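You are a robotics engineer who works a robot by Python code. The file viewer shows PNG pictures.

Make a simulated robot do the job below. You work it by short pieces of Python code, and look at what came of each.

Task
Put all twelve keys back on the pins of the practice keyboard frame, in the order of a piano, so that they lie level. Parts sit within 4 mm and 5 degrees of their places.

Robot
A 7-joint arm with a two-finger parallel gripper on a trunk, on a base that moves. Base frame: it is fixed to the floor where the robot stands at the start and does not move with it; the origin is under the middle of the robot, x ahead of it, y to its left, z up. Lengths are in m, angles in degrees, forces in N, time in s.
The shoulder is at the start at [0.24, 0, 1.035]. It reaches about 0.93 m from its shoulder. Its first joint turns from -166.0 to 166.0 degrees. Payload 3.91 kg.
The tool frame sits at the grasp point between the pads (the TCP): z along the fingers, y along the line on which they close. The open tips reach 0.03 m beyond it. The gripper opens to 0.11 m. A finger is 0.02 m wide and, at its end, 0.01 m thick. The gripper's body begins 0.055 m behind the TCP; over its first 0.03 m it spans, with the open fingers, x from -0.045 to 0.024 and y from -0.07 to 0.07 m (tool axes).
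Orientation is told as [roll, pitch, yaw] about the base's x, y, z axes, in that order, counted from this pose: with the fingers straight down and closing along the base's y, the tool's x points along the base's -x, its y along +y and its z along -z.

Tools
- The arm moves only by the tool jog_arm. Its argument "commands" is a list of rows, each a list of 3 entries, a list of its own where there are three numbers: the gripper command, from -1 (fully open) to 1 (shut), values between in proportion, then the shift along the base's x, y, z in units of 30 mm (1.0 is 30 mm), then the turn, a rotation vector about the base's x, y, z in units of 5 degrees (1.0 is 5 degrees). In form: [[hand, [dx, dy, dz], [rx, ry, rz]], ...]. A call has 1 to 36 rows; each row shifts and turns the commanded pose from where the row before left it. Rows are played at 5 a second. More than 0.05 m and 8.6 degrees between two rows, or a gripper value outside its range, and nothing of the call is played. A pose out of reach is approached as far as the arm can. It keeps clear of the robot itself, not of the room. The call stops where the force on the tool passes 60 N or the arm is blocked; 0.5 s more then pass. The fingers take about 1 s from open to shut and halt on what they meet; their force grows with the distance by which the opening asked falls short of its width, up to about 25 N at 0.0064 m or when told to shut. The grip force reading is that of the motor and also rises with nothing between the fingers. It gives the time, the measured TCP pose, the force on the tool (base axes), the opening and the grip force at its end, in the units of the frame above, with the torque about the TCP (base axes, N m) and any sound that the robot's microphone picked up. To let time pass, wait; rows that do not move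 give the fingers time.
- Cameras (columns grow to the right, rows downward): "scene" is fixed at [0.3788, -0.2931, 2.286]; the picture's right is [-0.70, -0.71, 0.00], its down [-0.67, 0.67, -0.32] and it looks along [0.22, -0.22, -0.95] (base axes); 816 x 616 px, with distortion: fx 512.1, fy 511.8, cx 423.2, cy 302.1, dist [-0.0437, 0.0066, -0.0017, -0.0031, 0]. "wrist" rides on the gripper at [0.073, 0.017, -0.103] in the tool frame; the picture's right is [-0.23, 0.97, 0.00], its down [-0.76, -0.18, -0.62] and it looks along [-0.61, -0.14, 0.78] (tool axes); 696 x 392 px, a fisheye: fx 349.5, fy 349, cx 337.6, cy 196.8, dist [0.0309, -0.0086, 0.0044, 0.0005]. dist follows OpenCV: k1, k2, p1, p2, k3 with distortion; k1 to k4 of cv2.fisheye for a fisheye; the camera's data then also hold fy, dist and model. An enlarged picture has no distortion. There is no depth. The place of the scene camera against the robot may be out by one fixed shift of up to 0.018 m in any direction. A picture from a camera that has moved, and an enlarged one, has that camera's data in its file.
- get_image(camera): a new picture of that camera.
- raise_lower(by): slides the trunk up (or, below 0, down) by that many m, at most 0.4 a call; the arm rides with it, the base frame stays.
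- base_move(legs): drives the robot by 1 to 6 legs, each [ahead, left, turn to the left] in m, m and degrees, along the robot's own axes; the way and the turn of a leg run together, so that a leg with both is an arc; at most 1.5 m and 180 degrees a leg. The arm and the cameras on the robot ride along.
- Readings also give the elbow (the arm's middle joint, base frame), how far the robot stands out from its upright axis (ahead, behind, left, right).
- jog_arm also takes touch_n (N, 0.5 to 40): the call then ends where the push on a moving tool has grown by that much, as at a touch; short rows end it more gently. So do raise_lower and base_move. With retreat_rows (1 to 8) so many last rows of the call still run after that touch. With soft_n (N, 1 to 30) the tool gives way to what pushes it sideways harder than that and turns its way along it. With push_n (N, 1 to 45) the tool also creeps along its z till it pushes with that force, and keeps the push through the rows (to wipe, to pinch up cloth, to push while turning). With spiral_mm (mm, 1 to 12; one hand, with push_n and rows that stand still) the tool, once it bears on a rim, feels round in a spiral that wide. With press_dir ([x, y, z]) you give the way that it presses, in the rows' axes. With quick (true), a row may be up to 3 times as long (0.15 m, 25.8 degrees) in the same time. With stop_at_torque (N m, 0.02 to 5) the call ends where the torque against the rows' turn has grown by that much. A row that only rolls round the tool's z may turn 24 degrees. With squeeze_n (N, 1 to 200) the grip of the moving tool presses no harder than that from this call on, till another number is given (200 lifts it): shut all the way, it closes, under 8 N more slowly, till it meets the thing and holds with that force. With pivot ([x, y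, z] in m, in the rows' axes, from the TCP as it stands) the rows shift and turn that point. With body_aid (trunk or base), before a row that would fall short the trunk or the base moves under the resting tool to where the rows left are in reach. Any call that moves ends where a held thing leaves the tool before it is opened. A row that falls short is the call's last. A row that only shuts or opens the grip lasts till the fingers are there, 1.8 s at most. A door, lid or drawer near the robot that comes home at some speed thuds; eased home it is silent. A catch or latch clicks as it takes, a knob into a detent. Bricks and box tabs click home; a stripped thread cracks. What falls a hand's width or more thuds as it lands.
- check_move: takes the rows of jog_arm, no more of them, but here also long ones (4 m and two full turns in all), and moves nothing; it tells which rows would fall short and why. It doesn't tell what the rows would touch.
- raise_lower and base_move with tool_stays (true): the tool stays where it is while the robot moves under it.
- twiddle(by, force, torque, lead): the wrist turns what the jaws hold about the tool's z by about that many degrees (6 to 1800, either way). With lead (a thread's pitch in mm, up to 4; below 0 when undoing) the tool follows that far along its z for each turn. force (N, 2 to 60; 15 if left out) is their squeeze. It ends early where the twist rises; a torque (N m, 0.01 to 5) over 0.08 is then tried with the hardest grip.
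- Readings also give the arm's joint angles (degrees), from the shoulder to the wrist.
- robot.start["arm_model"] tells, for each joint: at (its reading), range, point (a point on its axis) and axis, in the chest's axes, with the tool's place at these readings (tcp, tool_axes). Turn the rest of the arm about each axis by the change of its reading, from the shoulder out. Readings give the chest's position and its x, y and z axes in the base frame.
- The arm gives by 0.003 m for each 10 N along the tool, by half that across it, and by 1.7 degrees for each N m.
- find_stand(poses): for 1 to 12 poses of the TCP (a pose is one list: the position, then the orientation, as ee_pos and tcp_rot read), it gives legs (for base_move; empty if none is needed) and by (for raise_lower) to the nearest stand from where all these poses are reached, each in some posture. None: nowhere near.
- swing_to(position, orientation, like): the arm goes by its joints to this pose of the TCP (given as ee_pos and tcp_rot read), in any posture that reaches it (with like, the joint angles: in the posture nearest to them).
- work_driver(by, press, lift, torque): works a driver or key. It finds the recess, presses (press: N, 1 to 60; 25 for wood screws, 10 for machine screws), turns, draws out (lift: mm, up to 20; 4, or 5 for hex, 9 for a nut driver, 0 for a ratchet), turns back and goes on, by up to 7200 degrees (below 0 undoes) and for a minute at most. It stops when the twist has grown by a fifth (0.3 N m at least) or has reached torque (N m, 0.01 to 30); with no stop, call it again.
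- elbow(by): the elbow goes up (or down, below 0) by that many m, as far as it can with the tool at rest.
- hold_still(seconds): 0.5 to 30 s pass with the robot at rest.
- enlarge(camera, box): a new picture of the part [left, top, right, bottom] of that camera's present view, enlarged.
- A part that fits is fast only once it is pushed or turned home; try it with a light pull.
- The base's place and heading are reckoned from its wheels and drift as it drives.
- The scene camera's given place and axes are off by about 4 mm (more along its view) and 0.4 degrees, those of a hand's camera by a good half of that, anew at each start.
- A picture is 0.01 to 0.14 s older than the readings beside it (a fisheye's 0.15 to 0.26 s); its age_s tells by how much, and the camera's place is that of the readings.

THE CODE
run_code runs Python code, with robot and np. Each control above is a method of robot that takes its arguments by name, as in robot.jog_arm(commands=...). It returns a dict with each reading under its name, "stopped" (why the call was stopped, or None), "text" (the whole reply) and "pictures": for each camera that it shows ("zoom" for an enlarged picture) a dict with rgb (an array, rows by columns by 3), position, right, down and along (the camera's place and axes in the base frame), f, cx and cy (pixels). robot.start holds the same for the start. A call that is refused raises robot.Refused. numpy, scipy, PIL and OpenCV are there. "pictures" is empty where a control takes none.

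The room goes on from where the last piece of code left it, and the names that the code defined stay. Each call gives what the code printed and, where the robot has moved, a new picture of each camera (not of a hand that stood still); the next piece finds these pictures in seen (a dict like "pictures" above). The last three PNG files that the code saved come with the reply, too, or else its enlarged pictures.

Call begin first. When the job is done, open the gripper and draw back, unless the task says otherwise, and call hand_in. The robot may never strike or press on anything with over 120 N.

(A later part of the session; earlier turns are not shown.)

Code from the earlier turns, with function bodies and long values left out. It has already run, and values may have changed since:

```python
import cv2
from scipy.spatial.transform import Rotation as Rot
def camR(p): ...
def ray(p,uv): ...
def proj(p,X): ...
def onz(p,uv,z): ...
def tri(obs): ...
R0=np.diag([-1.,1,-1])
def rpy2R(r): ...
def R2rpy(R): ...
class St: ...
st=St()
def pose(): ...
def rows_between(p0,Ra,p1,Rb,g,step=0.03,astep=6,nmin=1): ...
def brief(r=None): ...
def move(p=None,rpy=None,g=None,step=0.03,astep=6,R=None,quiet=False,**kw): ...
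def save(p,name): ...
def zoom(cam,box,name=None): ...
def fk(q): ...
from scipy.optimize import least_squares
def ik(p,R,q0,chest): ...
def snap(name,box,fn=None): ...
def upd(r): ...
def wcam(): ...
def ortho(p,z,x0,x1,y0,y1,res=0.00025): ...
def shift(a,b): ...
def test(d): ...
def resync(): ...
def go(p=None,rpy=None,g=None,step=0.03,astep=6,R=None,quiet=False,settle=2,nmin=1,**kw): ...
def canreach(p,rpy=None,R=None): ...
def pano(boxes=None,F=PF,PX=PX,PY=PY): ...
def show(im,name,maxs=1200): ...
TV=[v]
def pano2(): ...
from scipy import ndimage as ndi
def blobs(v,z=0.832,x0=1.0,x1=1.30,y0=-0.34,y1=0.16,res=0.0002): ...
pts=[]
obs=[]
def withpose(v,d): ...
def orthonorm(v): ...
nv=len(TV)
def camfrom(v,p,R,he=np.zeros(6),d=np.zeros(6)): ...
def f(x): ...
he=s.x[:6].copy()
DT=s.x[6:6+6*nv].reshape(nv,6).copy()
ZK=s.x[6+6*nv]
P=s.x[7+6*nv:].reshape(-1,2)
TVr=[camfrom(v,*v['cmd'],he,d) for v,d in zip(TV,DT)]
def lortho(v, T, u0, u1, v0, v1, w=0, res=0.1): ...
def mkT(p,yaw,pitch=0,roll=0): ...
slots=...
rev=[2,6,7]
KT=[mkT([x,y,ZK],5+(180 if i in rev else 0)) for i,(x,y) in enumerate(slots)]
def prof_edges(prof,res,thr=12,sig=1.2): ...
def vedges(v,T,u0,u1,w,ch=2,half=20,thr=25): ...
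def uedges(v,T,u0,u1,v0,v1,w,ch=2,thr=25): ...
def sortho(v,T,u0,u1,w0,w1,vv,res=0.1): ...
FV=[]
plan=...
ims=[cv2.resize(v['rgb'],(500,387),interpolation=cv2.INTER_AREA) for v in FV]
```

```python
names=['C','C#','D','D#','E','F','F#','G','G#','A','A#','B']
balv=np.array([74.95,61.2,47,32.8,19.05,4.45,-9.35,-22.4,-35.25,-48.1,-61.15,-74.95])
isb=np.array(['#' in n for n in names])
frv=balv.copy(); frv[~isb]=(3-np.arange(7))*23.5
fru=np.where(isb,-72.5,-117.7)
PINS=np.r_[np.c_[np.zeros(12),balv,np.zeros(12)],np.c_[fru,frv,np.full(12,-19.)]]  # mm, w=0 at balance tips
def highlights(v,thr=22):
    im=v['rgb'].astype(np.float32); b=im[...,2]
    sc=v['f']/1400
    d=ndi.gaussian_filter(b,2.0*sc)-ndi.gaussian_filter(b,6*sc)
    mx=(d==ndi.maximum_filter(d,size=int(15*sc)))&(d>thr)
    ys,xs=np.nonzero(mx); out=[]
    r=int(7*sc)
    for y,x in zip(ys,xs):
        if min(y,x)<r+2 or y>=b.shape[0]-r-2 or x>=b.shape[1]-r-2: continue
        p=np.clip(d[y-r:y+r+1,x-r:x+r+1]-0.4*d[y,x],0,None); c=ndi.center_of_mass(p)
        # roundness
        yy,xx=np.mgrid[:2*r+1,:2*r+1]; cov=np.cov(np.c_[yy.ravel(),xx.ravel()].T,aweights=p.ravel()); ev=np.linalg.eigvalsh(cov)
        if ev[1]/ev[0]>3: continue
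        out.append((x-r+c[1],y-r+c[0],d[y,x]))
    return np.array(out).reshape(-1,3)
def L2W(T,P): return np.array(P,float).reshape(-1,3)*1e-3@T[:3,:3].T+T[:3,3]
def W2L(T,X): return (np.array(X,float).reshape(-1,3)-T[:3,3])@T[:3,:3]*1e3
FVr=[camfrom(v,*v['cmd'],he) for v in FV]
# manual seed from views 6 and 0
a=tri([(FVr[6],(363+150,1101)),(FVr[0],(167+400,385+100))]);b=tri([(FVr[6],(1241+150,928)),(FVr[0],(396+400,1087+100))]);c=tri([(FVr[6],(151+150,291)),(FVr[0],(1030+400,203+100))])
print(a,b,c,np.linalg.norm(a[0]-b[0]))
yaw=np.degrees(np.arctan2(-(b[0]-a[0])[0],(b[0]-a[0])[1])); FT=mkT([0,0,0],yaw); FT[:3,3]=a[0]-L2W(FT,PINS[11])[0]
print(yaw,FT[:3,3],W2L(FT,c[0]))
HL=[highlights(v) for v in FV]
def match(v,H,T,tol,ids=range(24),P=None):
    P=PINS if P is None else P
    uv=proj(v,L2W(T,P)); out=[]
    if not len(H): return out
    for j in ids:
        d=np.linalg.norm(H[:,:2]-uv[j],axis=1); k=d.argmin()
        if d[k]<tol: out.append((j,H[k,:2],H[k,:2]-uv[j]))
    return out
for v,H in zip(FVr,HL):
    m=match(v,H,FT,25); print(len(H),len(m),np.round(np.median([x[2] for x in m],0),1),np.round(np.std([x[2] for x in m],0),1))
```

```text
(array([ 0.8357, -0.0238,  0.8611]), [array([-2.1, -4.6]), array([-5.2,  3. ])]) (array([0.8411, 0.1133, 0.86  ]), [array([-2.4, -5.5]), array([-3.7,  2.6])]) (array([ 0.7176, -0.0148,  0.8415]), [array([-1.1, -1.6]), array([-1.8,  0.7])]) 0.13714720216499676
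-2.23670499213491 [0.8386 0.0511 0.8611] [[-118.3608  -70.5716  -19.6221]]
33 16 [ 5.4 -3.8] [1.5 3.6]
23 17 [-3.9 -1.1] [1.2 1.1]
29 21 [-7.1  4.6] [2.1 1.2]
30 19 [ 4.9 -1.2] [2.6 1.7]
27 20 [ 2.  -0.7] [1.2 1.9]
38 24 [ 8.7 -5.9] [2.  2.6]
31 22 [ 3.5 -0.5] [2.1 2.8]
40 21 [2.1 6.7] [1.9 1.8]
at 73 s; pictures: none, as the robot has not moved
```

```python
fobs=[]
for vi,(v,H) in enumerate(zip(FVr,HL)):
    m=match(v,H,FT,25); med=np.median([x[2] for x in m],0)
    fobs+=[(vi,j,uv) for j,uv,d in m if np.linalg.norm(d-med)<9]
nf=len(FV)
def unpackF(x):
    T=mkT(np.array([0.8386,0.0511,0.8611])+x[:3]*1e-3,-2.24+x[3])
    P=PINS.copy(); P[:,1]+=x[4:28]-np.mean(x[4:16]); P[12:,0]+=np.where(isb,x[28],x[29]); P[12:,2]+=np.where(isb,x[30],x[31])
    return T,P
def f(x):
    h=x[:6];D=x[6:6+6*nv].reshape(nv,6);o=6+6*nv;z=x[o]*1e-3;Pp=x[o+1:o+1+2*len(pts)].reshape(-1,2)*1e-3;o+=1+2*len(pts)
    DF=x[o:o+6*nf].reshape(nf,6);o+=6*nf;T,P=unpackF(x[o:])
    vs=[camfrom(v,*v['cmd'],h,d) for v,d in zip(TV,D)]
    res=[(proj(vs[vi],[Pp[j,0],Pp[j,1],z])[0]-uv)/0.2 for vi,j,uv in obs]
    vf=[camfrom(v,*v['cmd'],h,d) for v,d in zip(FV,DF)]; X=L2W(T,P); U=[proj(v,X) for v in vf]
    res2=[(U[vi][j]-uv)/0.6 for vi,j,uv in fobs]
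    DD=np.r_[D,DF]
    return np.r_[np.ravel(res2),np.ravel(res),(DD[:,:3]/0.6).ravel(),(DD[:,3:]/0.1).ravel(),h[:3]/2.5,h[3:]/0.3,np.mean(x[o+4:o+16])]
x0=np.r_[he,DT.ravel(),ZK*1e3,P.ravel()*1e3,np.zeros(6*nf+32)]
s2=least_squares(f,x0,loss='soft_l1',f_scale=2)
x=s2.x;o=6+6*nv
he=x[:6].copy();DT=x[6:o].reshape(nv,6).copy();ZK=x[o]*1e-3;Pp=x[o+1:o+1+2*len(pts)].reshape(-1,2)*1e-3;o+=1+2*len(pts);DF=x[o:o+6*nf].reshape(nf,6).copy();o+=6*nf;FT,PF_=unpackF(x[o:])
print('he',he,'ZK',ZK,'dot',np.linalg.norm(Pp[0]-Pp[2]),'rms px',np.sqrt(np.mean(s2.fun[:2*len(fobs)]**2))*0.6)
print(np.round(DF,2));print(np.round(DT,2));print(FT[:3,3],-2.24+x[o+3]);print(np.round(np.c_[PF_[:12],PF_[12:],PINS[:12,1],PINS[12:,1]],2))
print(np.mean(st.log,0),np.std(st.log,0))
```

```text
he [ 2.398   0.8216  1.7514 -0.109  -0.0019  0.0373] ZK 0.8212396651843502 dot 0.013026620454519003 rms px 0.3360416260094867
[[ 0.56  0.27  0.86  0.04 -0.03 -0.12]
 [-0.27 -0.28  0.46 -0.04  0.1  -0.21]
 [ 0.18 -0.31  1.27 -0.08 -0.4   0.13]
 [ 0.31  0.18 -0.45  0.09 -0.01  0.05]
 [-0.29  0.27 -0.4   0.04  0.05  0.  ]
 [ 0.24 -0.87  0.24 -0.07  0.04  0.07]
 [-0.22 -0.15 -0.64  0.12  0.03  0.04]
 [-0.51  0.92 -1.28 -0.03  0.05 -0.03]]
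[[ 0.64 -0.45  0.69  0.04 -0.02  0.01]
 [-0.61  0.77  0.19 -0.03  0.04  0.01]
 [ 0.12  0.22  0.61  0.04 -0.04 -0.02]
 [-0.04  0.98 -1.09 -0.02  0.02  0.02]
 [-0.38 -0.57 -0.52 -0.03  0.04 -0.03]
 [ 0.07  0.31 -0.51  0.    0.05  0.07]
 [ 1.23 -0.47 -0.06  0.18 -0.02  0.03]
 [-0.27 -0.24  0.67  0.12  0.   -0.1 ]
 [ 0.3  -0.36 -0.18 -0.03 -0.03  0.02]
 [-0.82  0.02  0.07  0.19  0.04 -0.03]]
[0.8387 0.0516 0.8613] -2.2635571542236366
[[   0.     75.3     0.   -118.28   70.9   -19.22   74.95   70.5 ]
 [   0.     61.49    0.    -73.14   61.56  -19.12   61.2    61.2 ]
 [   0.     47.18    0.   -118.28   47.32  -19.22   47.     47.  ]
 [   0.     32.85    0.    -73.14   32.95  -19.12   32.8    32.8 ]
 [   0.     19.02    0.   -118.28   23.72  -19.22   19.05   23.5 ]
 [   0.      4.49    0.   -118.28    0.13  -19.22    4.45    0.  ]
 [   0.     -9.28    0.    -73.14   -9.2   -19.12   -9.35   -9.35]
 [   0.    -22.32    0.   -118.28  -23.46  -19.22  -22.4   -23.5 ]
 [   0.    -35.34    0.    -73.14  -35.31  -19.12  -35.25  -35.25]
 [   0.    -48.38    0.   -118.28  -47.05  -19.22  -48.1   -47.  ]
 [   0.    -61.45    0.    -73.14  -61.41  -19.12  -61.15  -61.15]
 [   0.    -75.31    0.   -118.28  -70.54  -19.22  -74.95  -70.5 ]]
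[-0.001   0.0006 -0.0009  0.1026 -0.005  -0.1082] [0.0009 0.001  0.001  0.1273 0.135  0.1099]
at 73 s; pictures: none, as the robot has not moved
```

```python
PINS0=PINS.copy(); PINS=PF_.copy()
FVr=[camfrom(v,*v['cmd'],he,d) for v,d in zip(FV,DF)]
TVr=[camfrom(v,*v['cmd'],he,d) for v,d in zip(TV,DT)]
def campos(v,T): return W2L(T,v['position'])[0]
for vi in (0,1,2,3,4,5,6,7):
    print(vi,np.round(campos(FVr[vi],FT),1))
ims=[lortho(FVr[vi],FT,-170,130,-105,105,-28,0.4) for vi in (0,1,6,5,4,7)]
show(np.vstack([np.hstack(ims[:3]),np.hstack(ims[3:])]),'a.png',1600)
for vi in (0,1,2,4,5,6,3,7):
    print(vi,'u-edges at w=-28:',uedges(FVr[vi],FT,-165,125,10,14,-28,0,7))
for vi in (0,1,2,4,5,6,3,7):
    print(vi,'v-edges at w=-28:',vedges(FVr[vi],FT,-100,-90,-28,0,115,7))
```

```text
0 [ -51.1 -128.7  190.1]
1 [100.2 -71.1 189.7]
2 [ 74.2  31.  191.1]
3 [-107.2  -82.2  178.8]
4 [-133.2  -36.   200.5]
5 [-136.7   62.9  201.1]
6 [-85.2  14.8 194.8]
7 [-89.3 135.  188. ]
0 u-edges at w=-28: [(91.01, 14), (89.29, -13), (85.69, 10), (83.98, -9), (65.76, 43), (0.69, 9), (-2.91, -56), (-3.33, 45), (-3.74, -13), (-5.69, -8), (-6.29, 12), (-61.66, -10), (-62.26, -14), (-62.82, 63), (-120.43, -32), (-121.69, -18), (-127.13, 11), (-140.62, 11), (-141.14, 11), (-141.46, 12)]
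1 u-edges at w=-28: [(120.43, -7), (119.71, -10), (118.63, -9), (118.24, 36), (117.91, -24), (117.01, 26), (106.47, -18), (105.37, 74), (85.35, -9), (84.88, -8), (83.2, 7), (11.43, -8), (9.96, -12), (9.38, -17), (8.79, 8), (8.24, 7), (3.85, 9), (3.4, -44), (2.57, 59), (-4.24, -10), (-4.79, -9), (-52.44, -7), (-53.33, -31), (-56.99, 23), (-57.56, -43), (-58.79, 67), (-123.42, -28), (-130.75, -12), (-131.96, -13)]
2 u-edges at w=-28: [(60.52, 48), (7.74, 16), (3.44, -36), (2.81, 16), (-4.23, -16), (-54.06, -8), (-54.97, -32), (-55.53, 8), (-57.99, 25), (-58.51, -48), (-59.54, 74), (-124.03, -29), (-132.23, -15), (-133.45, -11), (-151.04, 26), (-151.77, -7), (-152.38, 28), (-153.08, -10), (-159.0, 22)]
4 u-edges at w=-28: [(87.18, 27), (49.96, 49), (19.24, 7), (18.84, 7), (18.16, -20), (4.69, 14), (-2.17, -50), (-3.16, 74), (-3.67, -36), (-10.36, -21), (-10.84, 31), (-65.12, 20), (-129.13, -32), (-129.51, 108), (-130.03, 13), (-143.69, -22), (-144.71, -110), (-145.13, 17), (-145.89, 24), (-146.97, 112), (-149.95, -88)]
5 u-edges at w=-28: [(55.92, 19), (45.79, 46), (19.17, 17), (18.52, -26), (4.69, 7), (-2.16, -31), (-3.15, 66), (-3.68, -34), (-10.58, -22), (-11.06, 14), (-64.91, 40), (-129.39, -59), (-129.84, 8), (-130.25, 7), (-143.76, -10), (-145.09, 17), (-145.82, 16), (-146.69, 24), (-152.47, -15), (-152.87, -15), (-153.66, 28)]
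6 u-edges at w=-28: [(86.03, 27), (62.96, 49), (-2.76, -29), (-3.3, 75), (-3.74, -29), (-8.02, -23), (-63.63, -17), (-63.99, 18), (-126.44, -51)]
3 u-edges at w=-28: [(107.98, -25), (107.34, 7), (87.51, -46), (86.45, -8), (85.8, 76), (85.1, -36), (73.95, -29), (73.37, 32), (4.57, 16), (-2.31, -52), (-3.18, 81), (-3.63, -37), (-9.49, -18), (-9.91, 28), (-64.55, 22), (-128.5, -19), (-128.92, -10), (-142.09, -9), (-142.9, -14), (-143.09, -15), (-143.54, 10), (-146.63, 37), (-147.67, 39), (-148.11, -11), (-153.42, -18), (-153.89, -16), (-154.46, 55), (-156.96, -24), (-157.45, -25), (-158.35, -25), (-158.56, -25)]
7 u-edges at w=-28: [(108.04, -23), (107.49, 11), (87.54, -54), (86.66, -11), (86.07, 85), (85.44, -38), (75.77, -28), (75.23, 33), (-2.54, -39), (-3.17, 67), (-3.62, -27), (-8.27, -18), (-8.73, 8), (-63.73, 47), (-128.21, -41), (-141.75, -14), (-142.65, 8), (-147.0, 36), (-147.98, 23), (-154.3, -17), (-154.79, 57), (-162.3, -100)]
0 v-edges at w=-28: [(112.74, -13), (112.04, 7), (102.1, 41), (101.51, -14), (100.79, -25), (100.26, 33), (99.61, -52), (78.34, -10), (77.66, 7), (-79.98, 31), (-80.35, -22), (-81.1, 25), (-90.96, 7), (-91.79, 66), (-92.11, -16), (-92.32, 40), (-92.62, -73), (-99.23, -37), (-109.65, -22)]
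1 v-edges at w=-28: [(80.14, -12), (79.58, 8), (-58.72, -39), (-80.61, 13), (-91.11, 7), (-94.82, -7), (-95.53, -7), (-96.05, -8), (-97.0, -7), (-97.55, -7), (-97.94, -7), (-102.07, -7)]
2 v-edges at w=-28: [(100.42, -18), (99.72, 22), (87.96, -14), (82.54, -27), (82.05, 9), (-46.34, -7), (-46.67, -7), (-47.75, -7), (-48.5, -9), (-49.51, -8), (-51.63, -8), (-53.23, 9), (-55.25, -7), (-56.98, 9), (-61.0, 9), (-85.48, -14)]
4 v-edges at w=-28: [(70.47, 121), (-82.24, -19), (-82.75, 8), (-87.05, 9), (-88.05, 58), (-88.49, -27), (-98.67, 64), (-99.13, -49), (-99.59, -11)]
5 v-edges at w=-28: [(97.93, -23), (96.97, 50), (86.85, -28), (86.38, 25), (85.56, -25), (83.33, -43), (82.87, 9), (-79.66, -53), (-93.63, 13), (-94.13, 19), (-94.64, -13), (-95.18, 52), (-95.64, -23), (-99.42, -9), (-100.26, -8), (-100.88, -8), (-101.62, -8), (-102.97, -9), (-103.77, -9), (-104.17, -9)]
6 v-edges at w=-28: [(101.35, -26), (100.58, 47), (90.7, 58), (90.3, -78), (89.85, 39), (89.33, 32), (88.97, -84), (82.45, -7), (81.89, -34), (81.48, 14), (80.32, 7), (-80.99, -46), (-90.96, 18), (-92.03, 79), (-92.45, -43), (-102.68, 91), (-103.17, -49)]
3 v-edges at w=-28: [(-66.71, -7), (-85.05, -7)]
7 v-edges at w=-28: [(100.97, -42), (100.4, 49), (93.04, -7), (92.68, 11), (91.62, 129), (91.24, -73), (81.0, 93), (80.6, -73), (80.12, -77)]
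at 73 s; pictures: a.png
```

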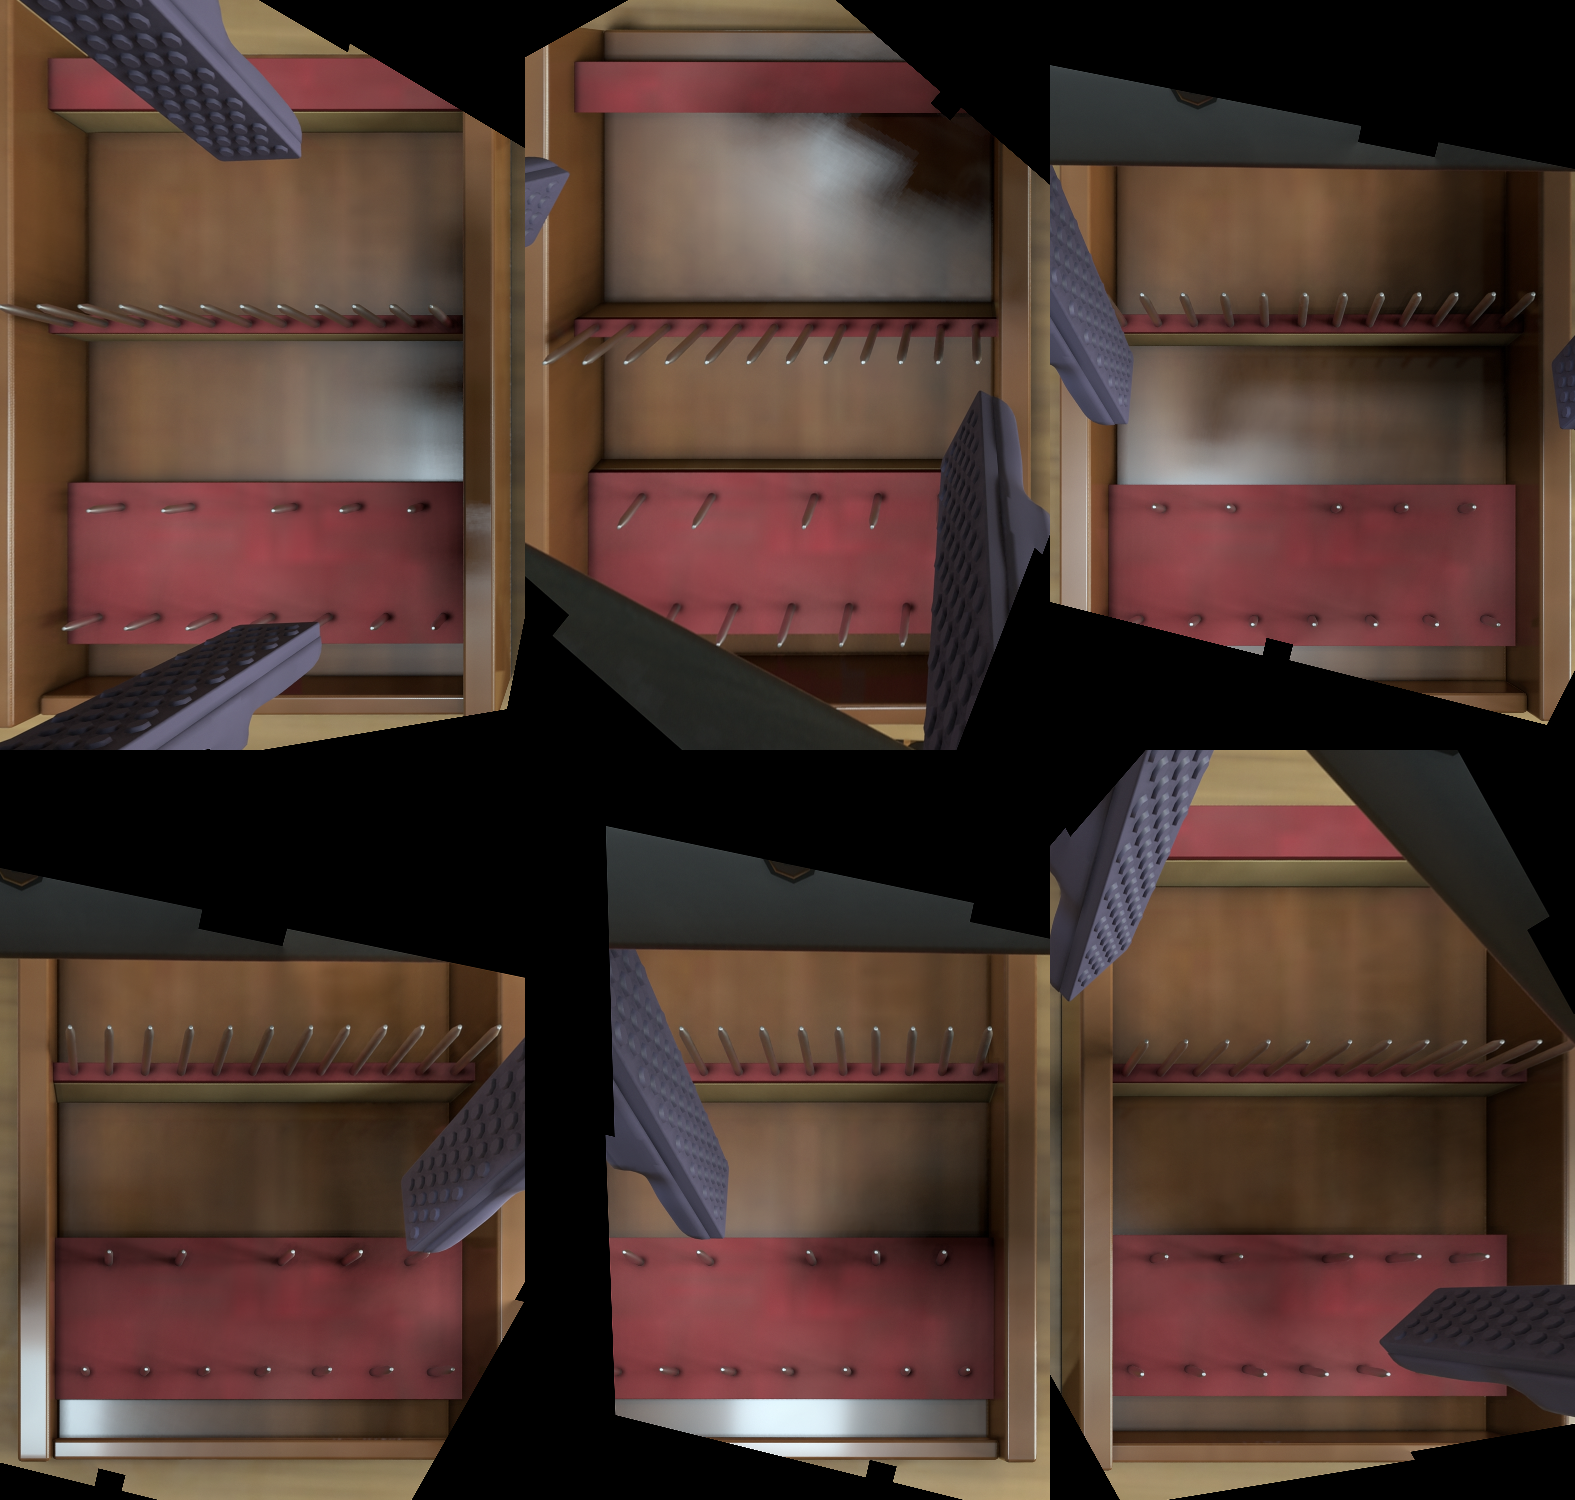

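```python
def gw(w): return float(np.clip(1-2*w/0.11,-1,1))
go([0.85,0.05,0.97],[0,0,0],g=gw(0.024),settle=5)
vf=pano([[280,90,400,210],[280,170,400,290]],F=2000,PX=(-0.35,0.35),PY=(-0.4,0.3))
def toolcam(v): return camfrom(v,np.zeros(3),np.eye(3),he)
def draw(v,T,segs,col=(255,0,0),im=None):
    im=v['rgb'].copy() if im is None else im
    for a,b in segs:
        uv=proj(v,L2W(T,[a,b])); cv2.line(im,tuple(np.round(uv[0]*16).astype(int)),tuple(np.round(uv[1]*16).astype(int)),col,1,cv2.LINE_AA,4)
    return im
def fingersegs(w):
    S=[]
    for s_ in (1,-1):
        y0=s_*w/2;y1=s_*(w/2+10)
        S+=[((10,y0,30),(10,y0,-10)),((10,y1,30),(10,y1,-10)),((10,y0,30),(10,y1,30)),((10,y0,30),(-10,y0,30)),((-10,y0,30),(-10,y0,-10))]
        S+=[((10,y0,z),(10,y1,z)) for z in (20,10,0)]
    return S
I4=np.eye(4)
show(draw(toolcam(vf),I4,fingersegs(vf['w']*1e3)),'a.png',1400)
show(draw(toolcam(FV[4]),I4,fingersegs(110))[450:],'b.png',1740)
print(vf['w'])
```

```text
t 75.5 p [0.8499, 0.0516, 0.9685] rot [0.3, 0.2, 0.0] F [0.1, -0.7, 0.0] M [0.03, -0.02, -0.04] w 0.0245 ff 0.1 stop None
0.0245
at 76 s; pictures: scene, wrist, a.png, b.png
```

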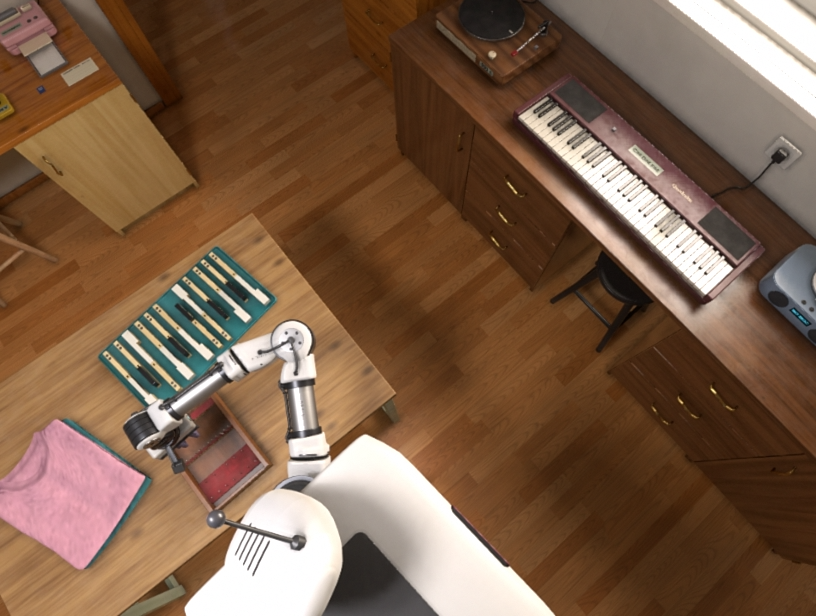

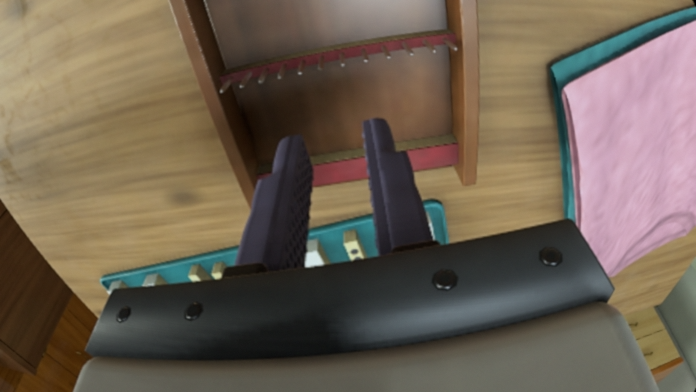

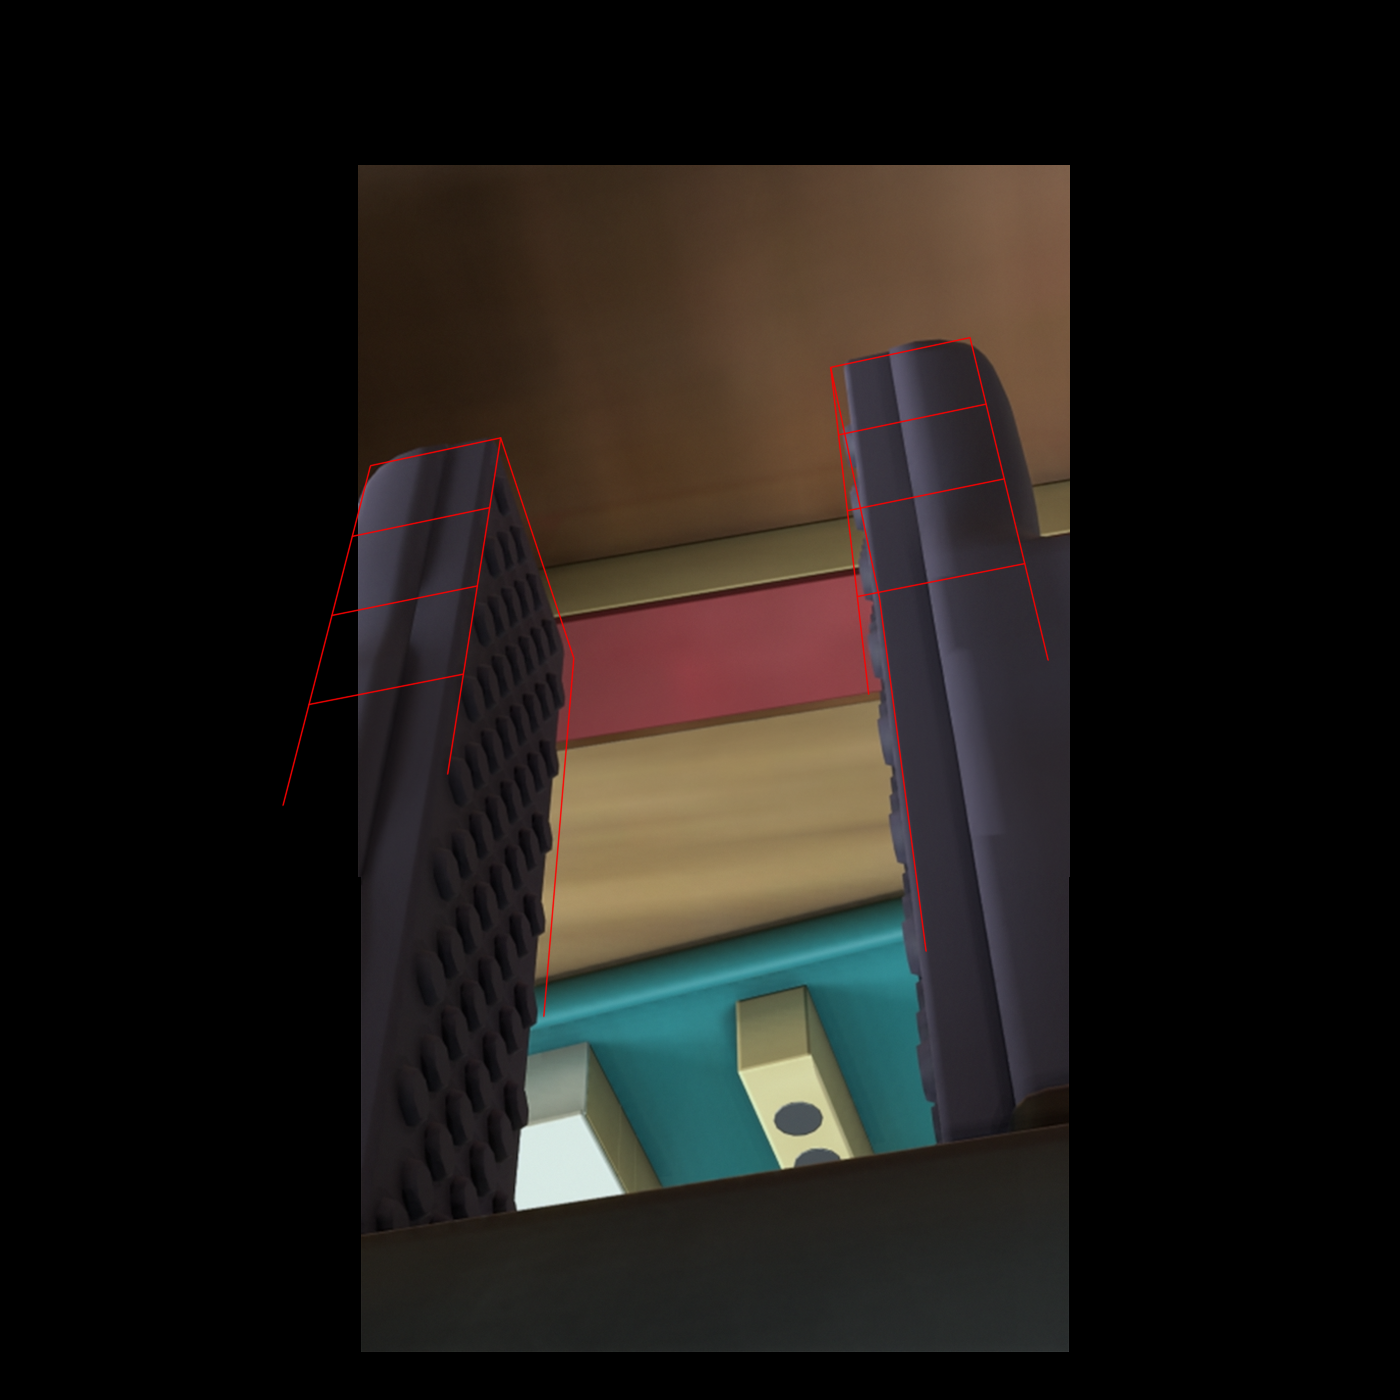

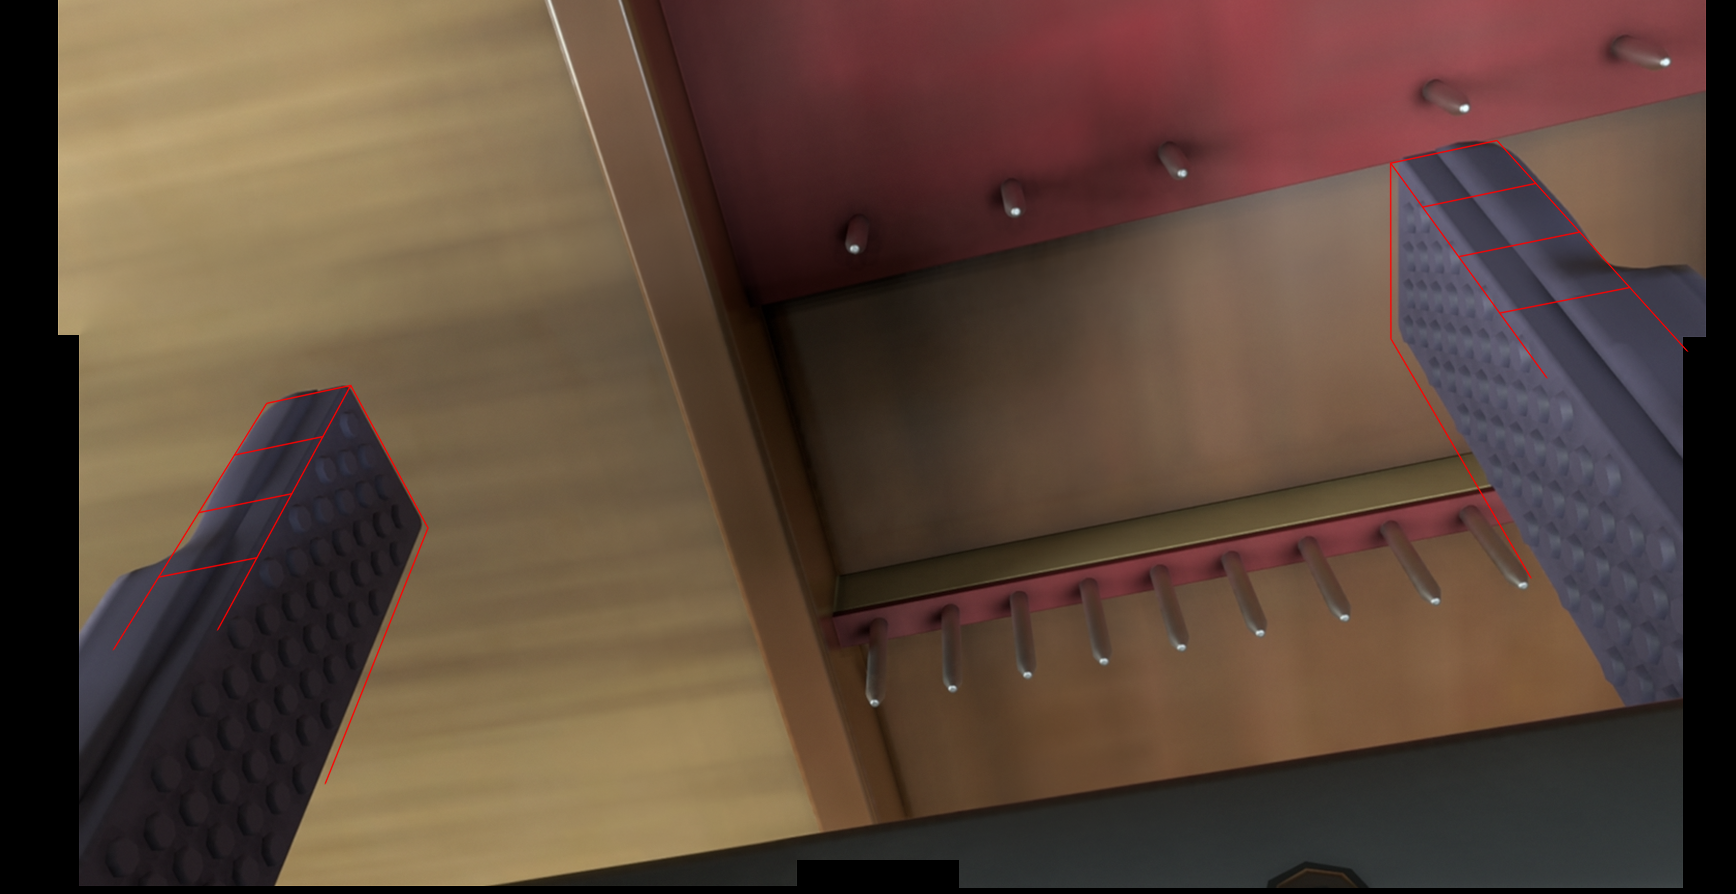

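```python
# shape: tail half width, head left, head right (mm, v)
SH={'C':(6.75,6.75,-15.7),'D':(7.22,11.22,-11.22),'E':(6.75,15.7,-6.75),'G':(5.98,10.1,-12.32),'A':(5.98,12.32,-10.1),'#':(6.25,0,0)}
SH['F']=SH['C'];SH['B']=SH['E']
kshape=['G','#','E','D','#','C','#','A','#','E','#','C']
def key_edges(shape,umin=-200,umax=200):
    hw,hl,hr=SH[shape]; E=[]
    if shape!='#':
        for u in np.arange(-86,-12,8.):
            E+=[('v',hw,u,u+6,1.9,2,-1),('v',-hw,u,u+6,1.9,2,1)]
        for u in np.arange(-139,-95,9.):
            E+=[('v',hl,u,u+7,1.9,2,-1),('v',hr,u,u+7,1.9,2,1)]
        E+=[('u',-141.2,hr+2,hl-2,1.9,2,1)]
    for u in np.arange(6,75,10.):
        E+=[('v',hw,u,u+6,0,0,-1),('v',-hw,u,u+6,0,0,1)]
    E+=[('v',2.1,-2.3,2.3,0,0,1),('v',-2.1,-2.3,2.3,0,0,-1),('u',3.55,-1.2,1.2,0,0,1)]
    if shape!='#': E+=[('u',-3.55,-1.2,1.2,0,0,-1)]
    return [e for e in E if (umin<=e[2] and e[3]<=umax if e[0]=='v' else umin<=e[1]<=umax)]
def meas_edge(v,T,e,search=1.5,thr=18,res=0.08):
    k,c,a0,a1,w,ch,pol=e
    s=np.arange(-search-0.4,search+0.4,res)+c; a=np.arange(a0,a1,0.25)
    A,S=np.meshgrid(a,s,indexing='ij')
    L=np.c_[A.ravel(),S.ravel(),np.full(A.size,w)] if k=='v' else np.c_[S.ravel(),A.ravel(),np.full(A.size,w)]
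    uv=proj(v,L2W(T,L)).reshape(A.shape+(2,)).astype(np.float32)
    h,wd=v['rgb'].shape[:2]
    if uv[...,0].min()<2 or uv[...,1].min()<2 or uv[...,0].max()>wd-3 or uv[...,1].max()>h-3: return None
    im=cv2.remap(v['rgb'],uv[...,0],uv[...,1],cv2.INTER_CUBIC).astype(float)
    if (im.sum(2)==0).mean()>0.02: return None
    pr=im[...,ch].mean(0) if ch<3 else im.mean((0,2))
    g=ndi.gaussian_filter1d(pr,0.12/res,order=1)/res*0.4*pol
    n=int(0.4/res); i=n+g[n:-n].argmax()
    if g[i]<thr or g[i]<g[i-1] or g[i]<g[i+1]: return None
    d=0.5*(g[i-1]-g[i+1])/(g[i-1]-2*g[i]+g[i+1]); cc=s[i]+d*res; am=(a0+a1)/2
    Lp=[am,cc,w] if k=='v' else [cc,am,w]
    X=L2W(T,Lp)[0]; dr=X-v['position']
    return (e,np.array(v['position']),dr/np.linalg.norm(dr),g[i])
def pert(T,x):
    D=np.eye(4);D[:3,:3]=Rot.from_rotvec(np.radians(x[3:6])).as_matrix();D[:3,3]=np.array(x[:3])*1e-3
    return T@D
def edge_res(T,M):
    out=[]
    for e,o,d,_ in M:
        ol=W2L(T,o)[0];dl=T[:3,:3].T@d;p=ol+dl*(e[4]-ol[2])/dl[2]
        out.append((p[1] if e[0]=='v' else p[0])-e[1])
    return np.array(out)
def fit_edges(vs,T0,E,sig=(3,3,1,0.2,0.2,2),searches=(2.0,0.8,0.4),se=0.06,verbose=True):
    x=np.zeros(6);sig=np.array(sig,float)
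    for sr in searches:
        T=pert(T0,x); M=[m for v in vs for m in (meas_edge(v,T,e,sr) for e in E) if m]
        s=least_squares(lambda x:np.r_[edge_res(pert(T0,x),M)/se,x/sig],x,loss='cauchy' if sr<1.5 else 'soft_l1',f_scale=1.5); x=s.x
    T=pert(T0,x); r=edge_res(T,M)
    if verbose: print('  edges',len(M),'/',len(E)*len(vs),'inl',int((np.abs(r)<0.15).sum()),'med|r|',round(float(np.median(np.abs(r))),3),'dx',np.round(x,2))
    return T,M
def Tstr(T): return str(np.round(T[:3,3]*1e3,2))+' rpy '+str(np.round(Rot.from_matrix(T[:3,:3]).as_euler('xyz',degrees=True),2))
bestv={0:(3,4),1:(3,4),2:(3,8),3:(2,3),4:(2,),5:(1,2),6:(1,9),7:(1,9),8:(0,),9:(0,),10:(0,),11:(0,)}
for i,(x_,y_) in enumerate(slots):
    T0=mkT([x_,y_,ZK],5+(180 if i in rev else 0))
    KT[i],M=fit_edges([TVr[j] for j in bestv[i]],T0,key_edges(kshape[i]),sig=(3,3,0.1,0.02,0.02,2)); print(i,kshape[i],Tstr(KT[i]))
print('rim left of key0',vedges(TVr[4],KT[0],15,25,-8,1,35,6),campos(TVr[4],KT[0]));print(vedges(TVr[3],KT[0],15,25,-8,1,35,6),campos(TVr[3],KT[0]))
print('rim right of key11',vedges(TVr[0],KT[11],15,25,-8,1,35,6),campos(TVr[0],KT[11]))
```

```text
edges 96 / 98 inl 92 med|r| 0.06 dx [ 0.1   0.06 -0.01 -0.   -0.4  -0.03]
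0 G [1162.39  109.27  821.23] rpy [-0.   -0.4   4.97]
  edges 32 / 34 inl 32 med|r| 0.03 dx [ 0.06  0.05 -0.04 -0.    0.   -0.05]
1 # [1166.76   68.65  821.2 ] rpy [-0.    0.    4.95]
  edges 70 / 98 inl 63 med|r| 0.056 dx [ 0.02 -0.02 -0.05 -0.   -0.01 -0.11]
2 E [1137.58   32.62  821.19] rpy [  -0.     -0.01 -175.11]
  edges 94 / 98 inl 94 med|r| 0.057 dx [ 0.12  0.04 -0.18 -0.   -0.46 -0.04]
3 D [1173.61  -11.85  821.06] rpy [-0.   -0.46  4.96]
  edges 15 / 17 inl 15 med|r| 0.04 dx [ 0.09  0.08  0.03 -0.   -0.    0.  ]
4 # [1176.99  -47.61  821.27] rpy [-0. -0.  5.]
  edges 92 / 98 inl 84 med|r| 0.047 dx [ 0.11  0.06 -0.08  0.   -0.22 -0.04]
5 C [1180.    -83.04  821.16] rpy [ 0.   -0.22  4.96]
  edges 34 / 34 inl 34 med|r| 0.046 dx [-0.08  0.04 -0.    0.   -0.   -0.09]
6 # [1155.89 -131.44  821.24] rpy [   0.     -0.   -175.09]
  edges 63 / 98 inl 55 med|r| 0.077 dx [-0.27 -0.02 -0.13 -0.   -0.01 -0.12]
7 A [1154.87 -164.66  821.11] rpy [  -0.     -0.01 -175.12]
  edges 13 / 17 inl 13 med|r| 0.033 dx [ 0.31 -0.02  0.02 -0.   -0.    0.03]
8 # [1190.31 -200.89  821.26] rpy [-0.   -0.    5.03]
  edges 43 / 49 inl 37 med|r| 0.053 dx [ 0.19  0.01  0.02  0.    0.   -0.1 ]
9 E [1194.39 -243.37  821.26] rpy [0.  0.  4.9]
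  edges 12 / 17 inl 12 med|r| 0.042 dx [ 0.28  0.04  0.02 -0.   -0.   -0.03]
10 # [1196.88 -276.53  821.26] rpy [-0.   -0.    4.97]
  edges 42 / 49 inl 25 med|r| 0.095 dx [ 0.1   0.08  0.02 -0.    0.   -0.19]
11 C [1199.89 -309.81  821.26] rpy [-0.    0.    4.81]
rim left of key0 [(25.92, 9), (23.3, -9), (22.31, -7), (6.04, 51), (5.34, 22), (-5.85, 15), (-6.52, -114), (-7.14, 8), (-7.46, 7), (-8.19, 8), (-9.71, 6), (-33.03, 19)] [-123.2682    8.8551  263.1837]
[(21.8, -10), (20.95, -8), (8.34, -6), (7.78, 61), (7.14, 35), (-4.03, 18), (-4.68, -78), (-6.68, -17), (-7.56, -40), (-8.19, 10), (-9.23, 12), (-10.44, 9), (-34.08, 62), (-34.68, 30)] [-118.0662  -50.321   262.5684]
rim right of key11 [(25.37, 17), (24.68, -116), (24.05, 7), (23.25, 8), (10.27, 11), (3.79, 30), (3.15, 23), (-9.63, 14), (-10.32, -79), (-30.04, 13), (-31.84, -29)] [-143.3247  109.4174  263.4626]
at 76 s; pictures: none, as the robot has not moved
```

```python
def rob(r,c=1.5): return np.sign(r)*c*np.sqrt(np.log1p((r/c)**2))
def fit_edges(vs,T0,E,sig=(3,3,1,0.2,0.2,2),searches=(2.0,0.8,0.4),se=0.06,verbose=True):
    x=np.zeros(6);sig=np.array(sig,float)
    for sr in searches:
        T=pert(T0,x); M=[m for v in vs for m in (meas_edge(v,T,e,sr) for e in E) if m]
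        for c in ((15,4,1.5) if sr>1.5 else (1.5,)):
            x=least_squares(lambda x:np.r_[rob(edge_res(pert(T0,x),M)/se,c),x/sig],x).x
    T=pert(T0,x); r=edge_res(T,M)
    if verbose: print('  edges',len(M),'/',len(E)*len(vs),'inl',int((np.abs(r)<0.15).sum()),'med|r|',round(float(np.median(np.abs(r))),3),'dx',np.round(x,2))
    return T,M
def toT(p,R):
    T=np.eye(4);T[:3,:3]=R;T[:3,3]=p;return T
def goT(T,**kw): return go(T[:3,3],R=T[:3,:3],**kw)
def cmdT(): return toT(st.cp,st.cR)
def up(T,mm):
    T=T.copy();T[2,3]+=mm*1e-3;return T
def flat(T):
    return mkT(T[:3,3],np.degrees(np.arctan2(T[1,0],T[0,0])))
GW=toT(np.array([20,-0.35,23])*1e-3,R0)      # white: tips 7 mm below the wood top
GB=toT(np.array([-22,-0.35,35])*1e-3,R0)     # black: tips 5 mm above the wood top
def kpano(): 
    v=pano([[265,0,395,130],[270,100,400,230]],F=1900,PX=(-0.3,0.3),PY=(-0.68,0.15)); return camfrom(v,*v['cmd'],he)
def keysegs(shape):
    hw,hl,hr=SH[shape]; S=[((110,hw,0),(-10,hw,0)),((110,-hw,0),(-10,-hw,0)),((3.55,2.1,0),(3.55,-2.1,0)),((-3.55,2.1,0),(-3.55,-2.1,0)),((3.55,2.1,0),(-3.55,2.1,0)),((3.55,-2.1,0),(-3.55,-2.1,0))]
    if shape=='#':
        S+=[((-10.5,s_*hw,14),(-81,s_*hw,14)) for s_ in (1,-1)]+[((-81,hw,14),(-81,-hw,14)),((-10.5,hw,14),(-10.5,-hw,14))]
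    else:
        P=[(-9.6,hw),(-89.5,hw),(-89.5,hl),(-141.2,hl),(-141.2,hr),(-89.5,hr),(-89.5,-hw),(-9.6,-hw),(-9.6,hw)]
        S+=[((*a,1.9),(*b,1.9)) for a,b in zip(P[:-1],P[1:])]
    return S
i=3
Tg=flat(KT[i])@GW
goT(up(Tg,60),g=gw(0.022),quiet=True); goT(up(Tg,15),step=0.015,settle=5)
v=kpano(); K,M=fit_edges([v],flat(KT[i]),key_edges(kshape[i],-70,45)); print(Tstr(K),Tstr(KT[i]))
show(draw(v,K,keysegs(kshape[i])),'a.png',1400)
```

```text
!! pose differs from command [-0.0026  0.0022 -0.0027  0.1083 -0.0909  0.0392]
t 80.3 p [1.191, -0.0083, 0.8564] rot [0.1, -0.1, 5.0] F [-0.6, -0.1, -1.0] M [0.01, -0.02, -0.01] w 0.0217 ff 0.0 stop None
  edges 6 / 28 inl 5 med|r| 0.015 dx [ 1.09 -0.98  0.6   0.   -0.02 -0.06]
[1174.78  -12.73  821.66] rpy [ 0.   -0.02  4.9 ] [1173.61  -11.85  821.06] rpy [-0.   -0.46  4.96]
at 80 s; pictures: scene, wrist, a.png
```

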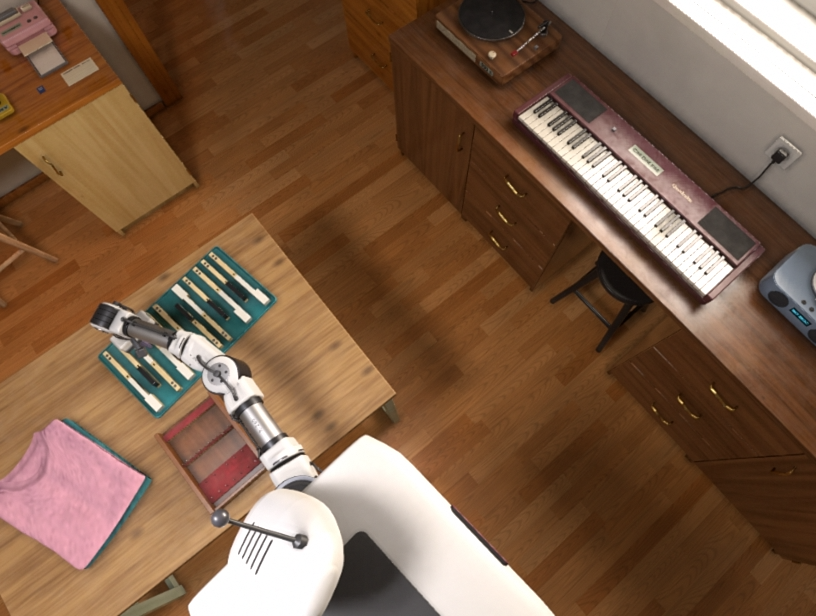

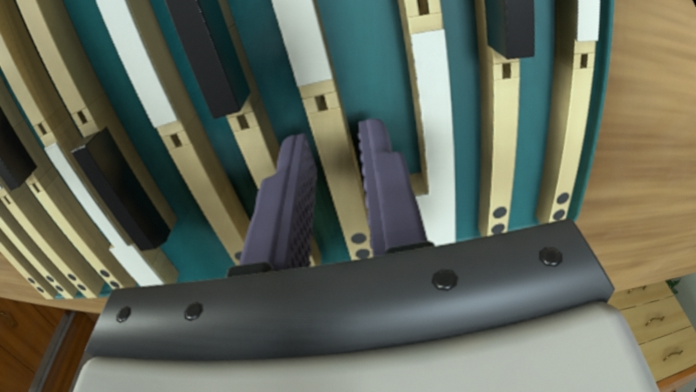

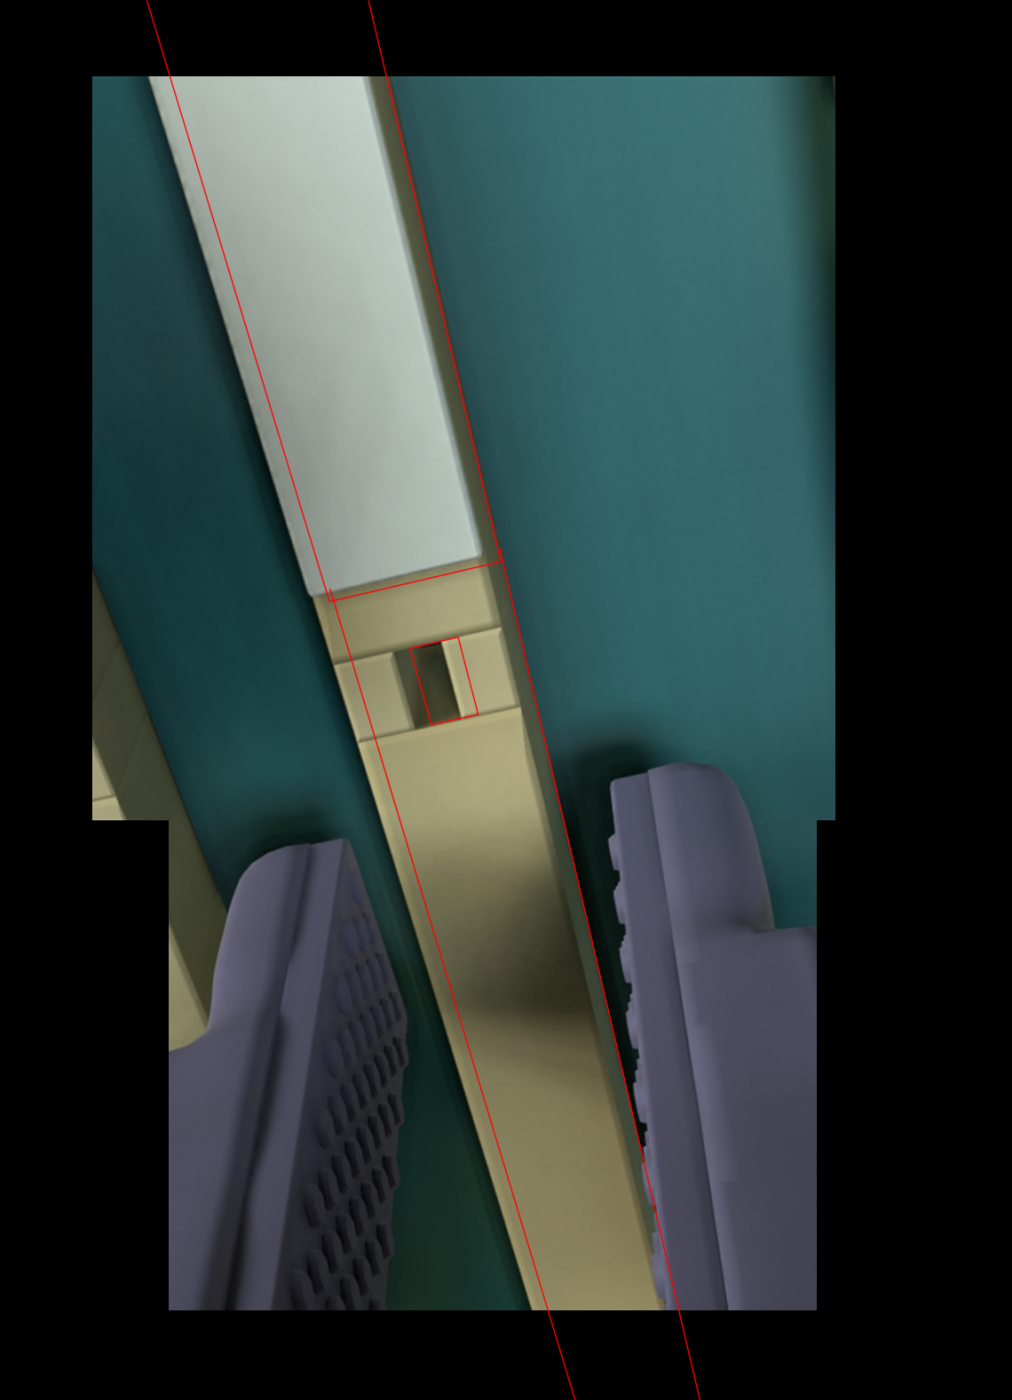

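```python
K,M=fit_edges([v],flat(KT[i]),key_edges(kshape[i],-70,45),searches=(4.5,2,0.8,0.4),sig=(3,3,1.5,0.2,0.2,2)); print(Tstr(K),Tstr(KT[i]))
for m,r_ in zip(M,edge_res(K,M)): print(m[0],round(m[3]),round(r_,2))
show(draw(v,K,keysegs(kshape[i])),'a.png',1400)
print(st.r['joint angles'])
```

```text
edges 19 / 28 inl 19 med|r| 0.015 dx [ 0.23 -2.11  2.82 -0.03 -0.04 -0.28]
[1174.03  -13.94  823.88] rpy [-0.03 -0.04  4.69] [1173.61  -11.85  821.06] rpy [-0.   -0.46  4.96]
('v', -7.22, np.float64(-46.0), np.float64(-40.0), 1.9, 2, 1) 130 -0.01
('v', 7.22, np.float64(-38.0), np.float64(-32.0), 1.9, 2, -1) 90 -0.01
('v', -7.22, np.float64(-38.0), np.float64(-32.0), 1.9, 2, 1) 124 0.0
('v', 7.22, np.float64(-30.0), np.float64(-24.0), 1.9, 2, -1) 87 -0.0
('v', -7.22, np.float64(-30.0), np.float64(-24.0), 1.9, 2, 1) 123 0.01
('v', 7.22, np.float64(-22.0), np.float64(-16.0), 1.9, 2, -1) 87 0.01
('v', -7.22, np.float64(-22.0), np.float64(-16.0), 1.9, 2, 1) 131 0.01
('v', 7.22, np.float64(-14.0), np.float64(-8.0), 1.9, 2, -1) 63 0.02
('v', -7.22, np.float64(-14.0), np.float64(-8.0), 1.9, 2, 1) 86 0.07
('v', 7.22, np.float64(6.0), np.float64(12.0), 0, 0, -1) 62 0.02
('v', -7.22, np.float64(6.0), np.float64(12.0), 0, 0, 1) 193 -0.05
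('v', 7.22, np.float64(16.0), np.float64(22.0), 0, 0, -1) 19 0.03
('v', -7.22, np.float64(16.0), np.float64(22.0), 0, 0, 1) 136 -0.02
('v', -7.22, np.float64(26.0), np.float64(32.0), 0, 0, 1) 111 -0.0
('v', -7.22, np.float64(36.0), np.float64(42.0), 0, 0, 1) 147 0.01
('v', 2.1, -2.3, 2.3, 0, 0, 1) 174 -0.07
('v', -2.1, -2.3, 2.3, 0, 0, -1) 53 -0.01
('u', 3.55, -1.2, 1.2, 0, 0, 1) 90 0.03
('u', -3.55, -1.2, 1.2, 0, 0, -1) 68 -0.03
[13.3, 90.3, -96.7, 39.8, 95.4, -85.8, 21.4]
at 80 s; pictures: a.png
```

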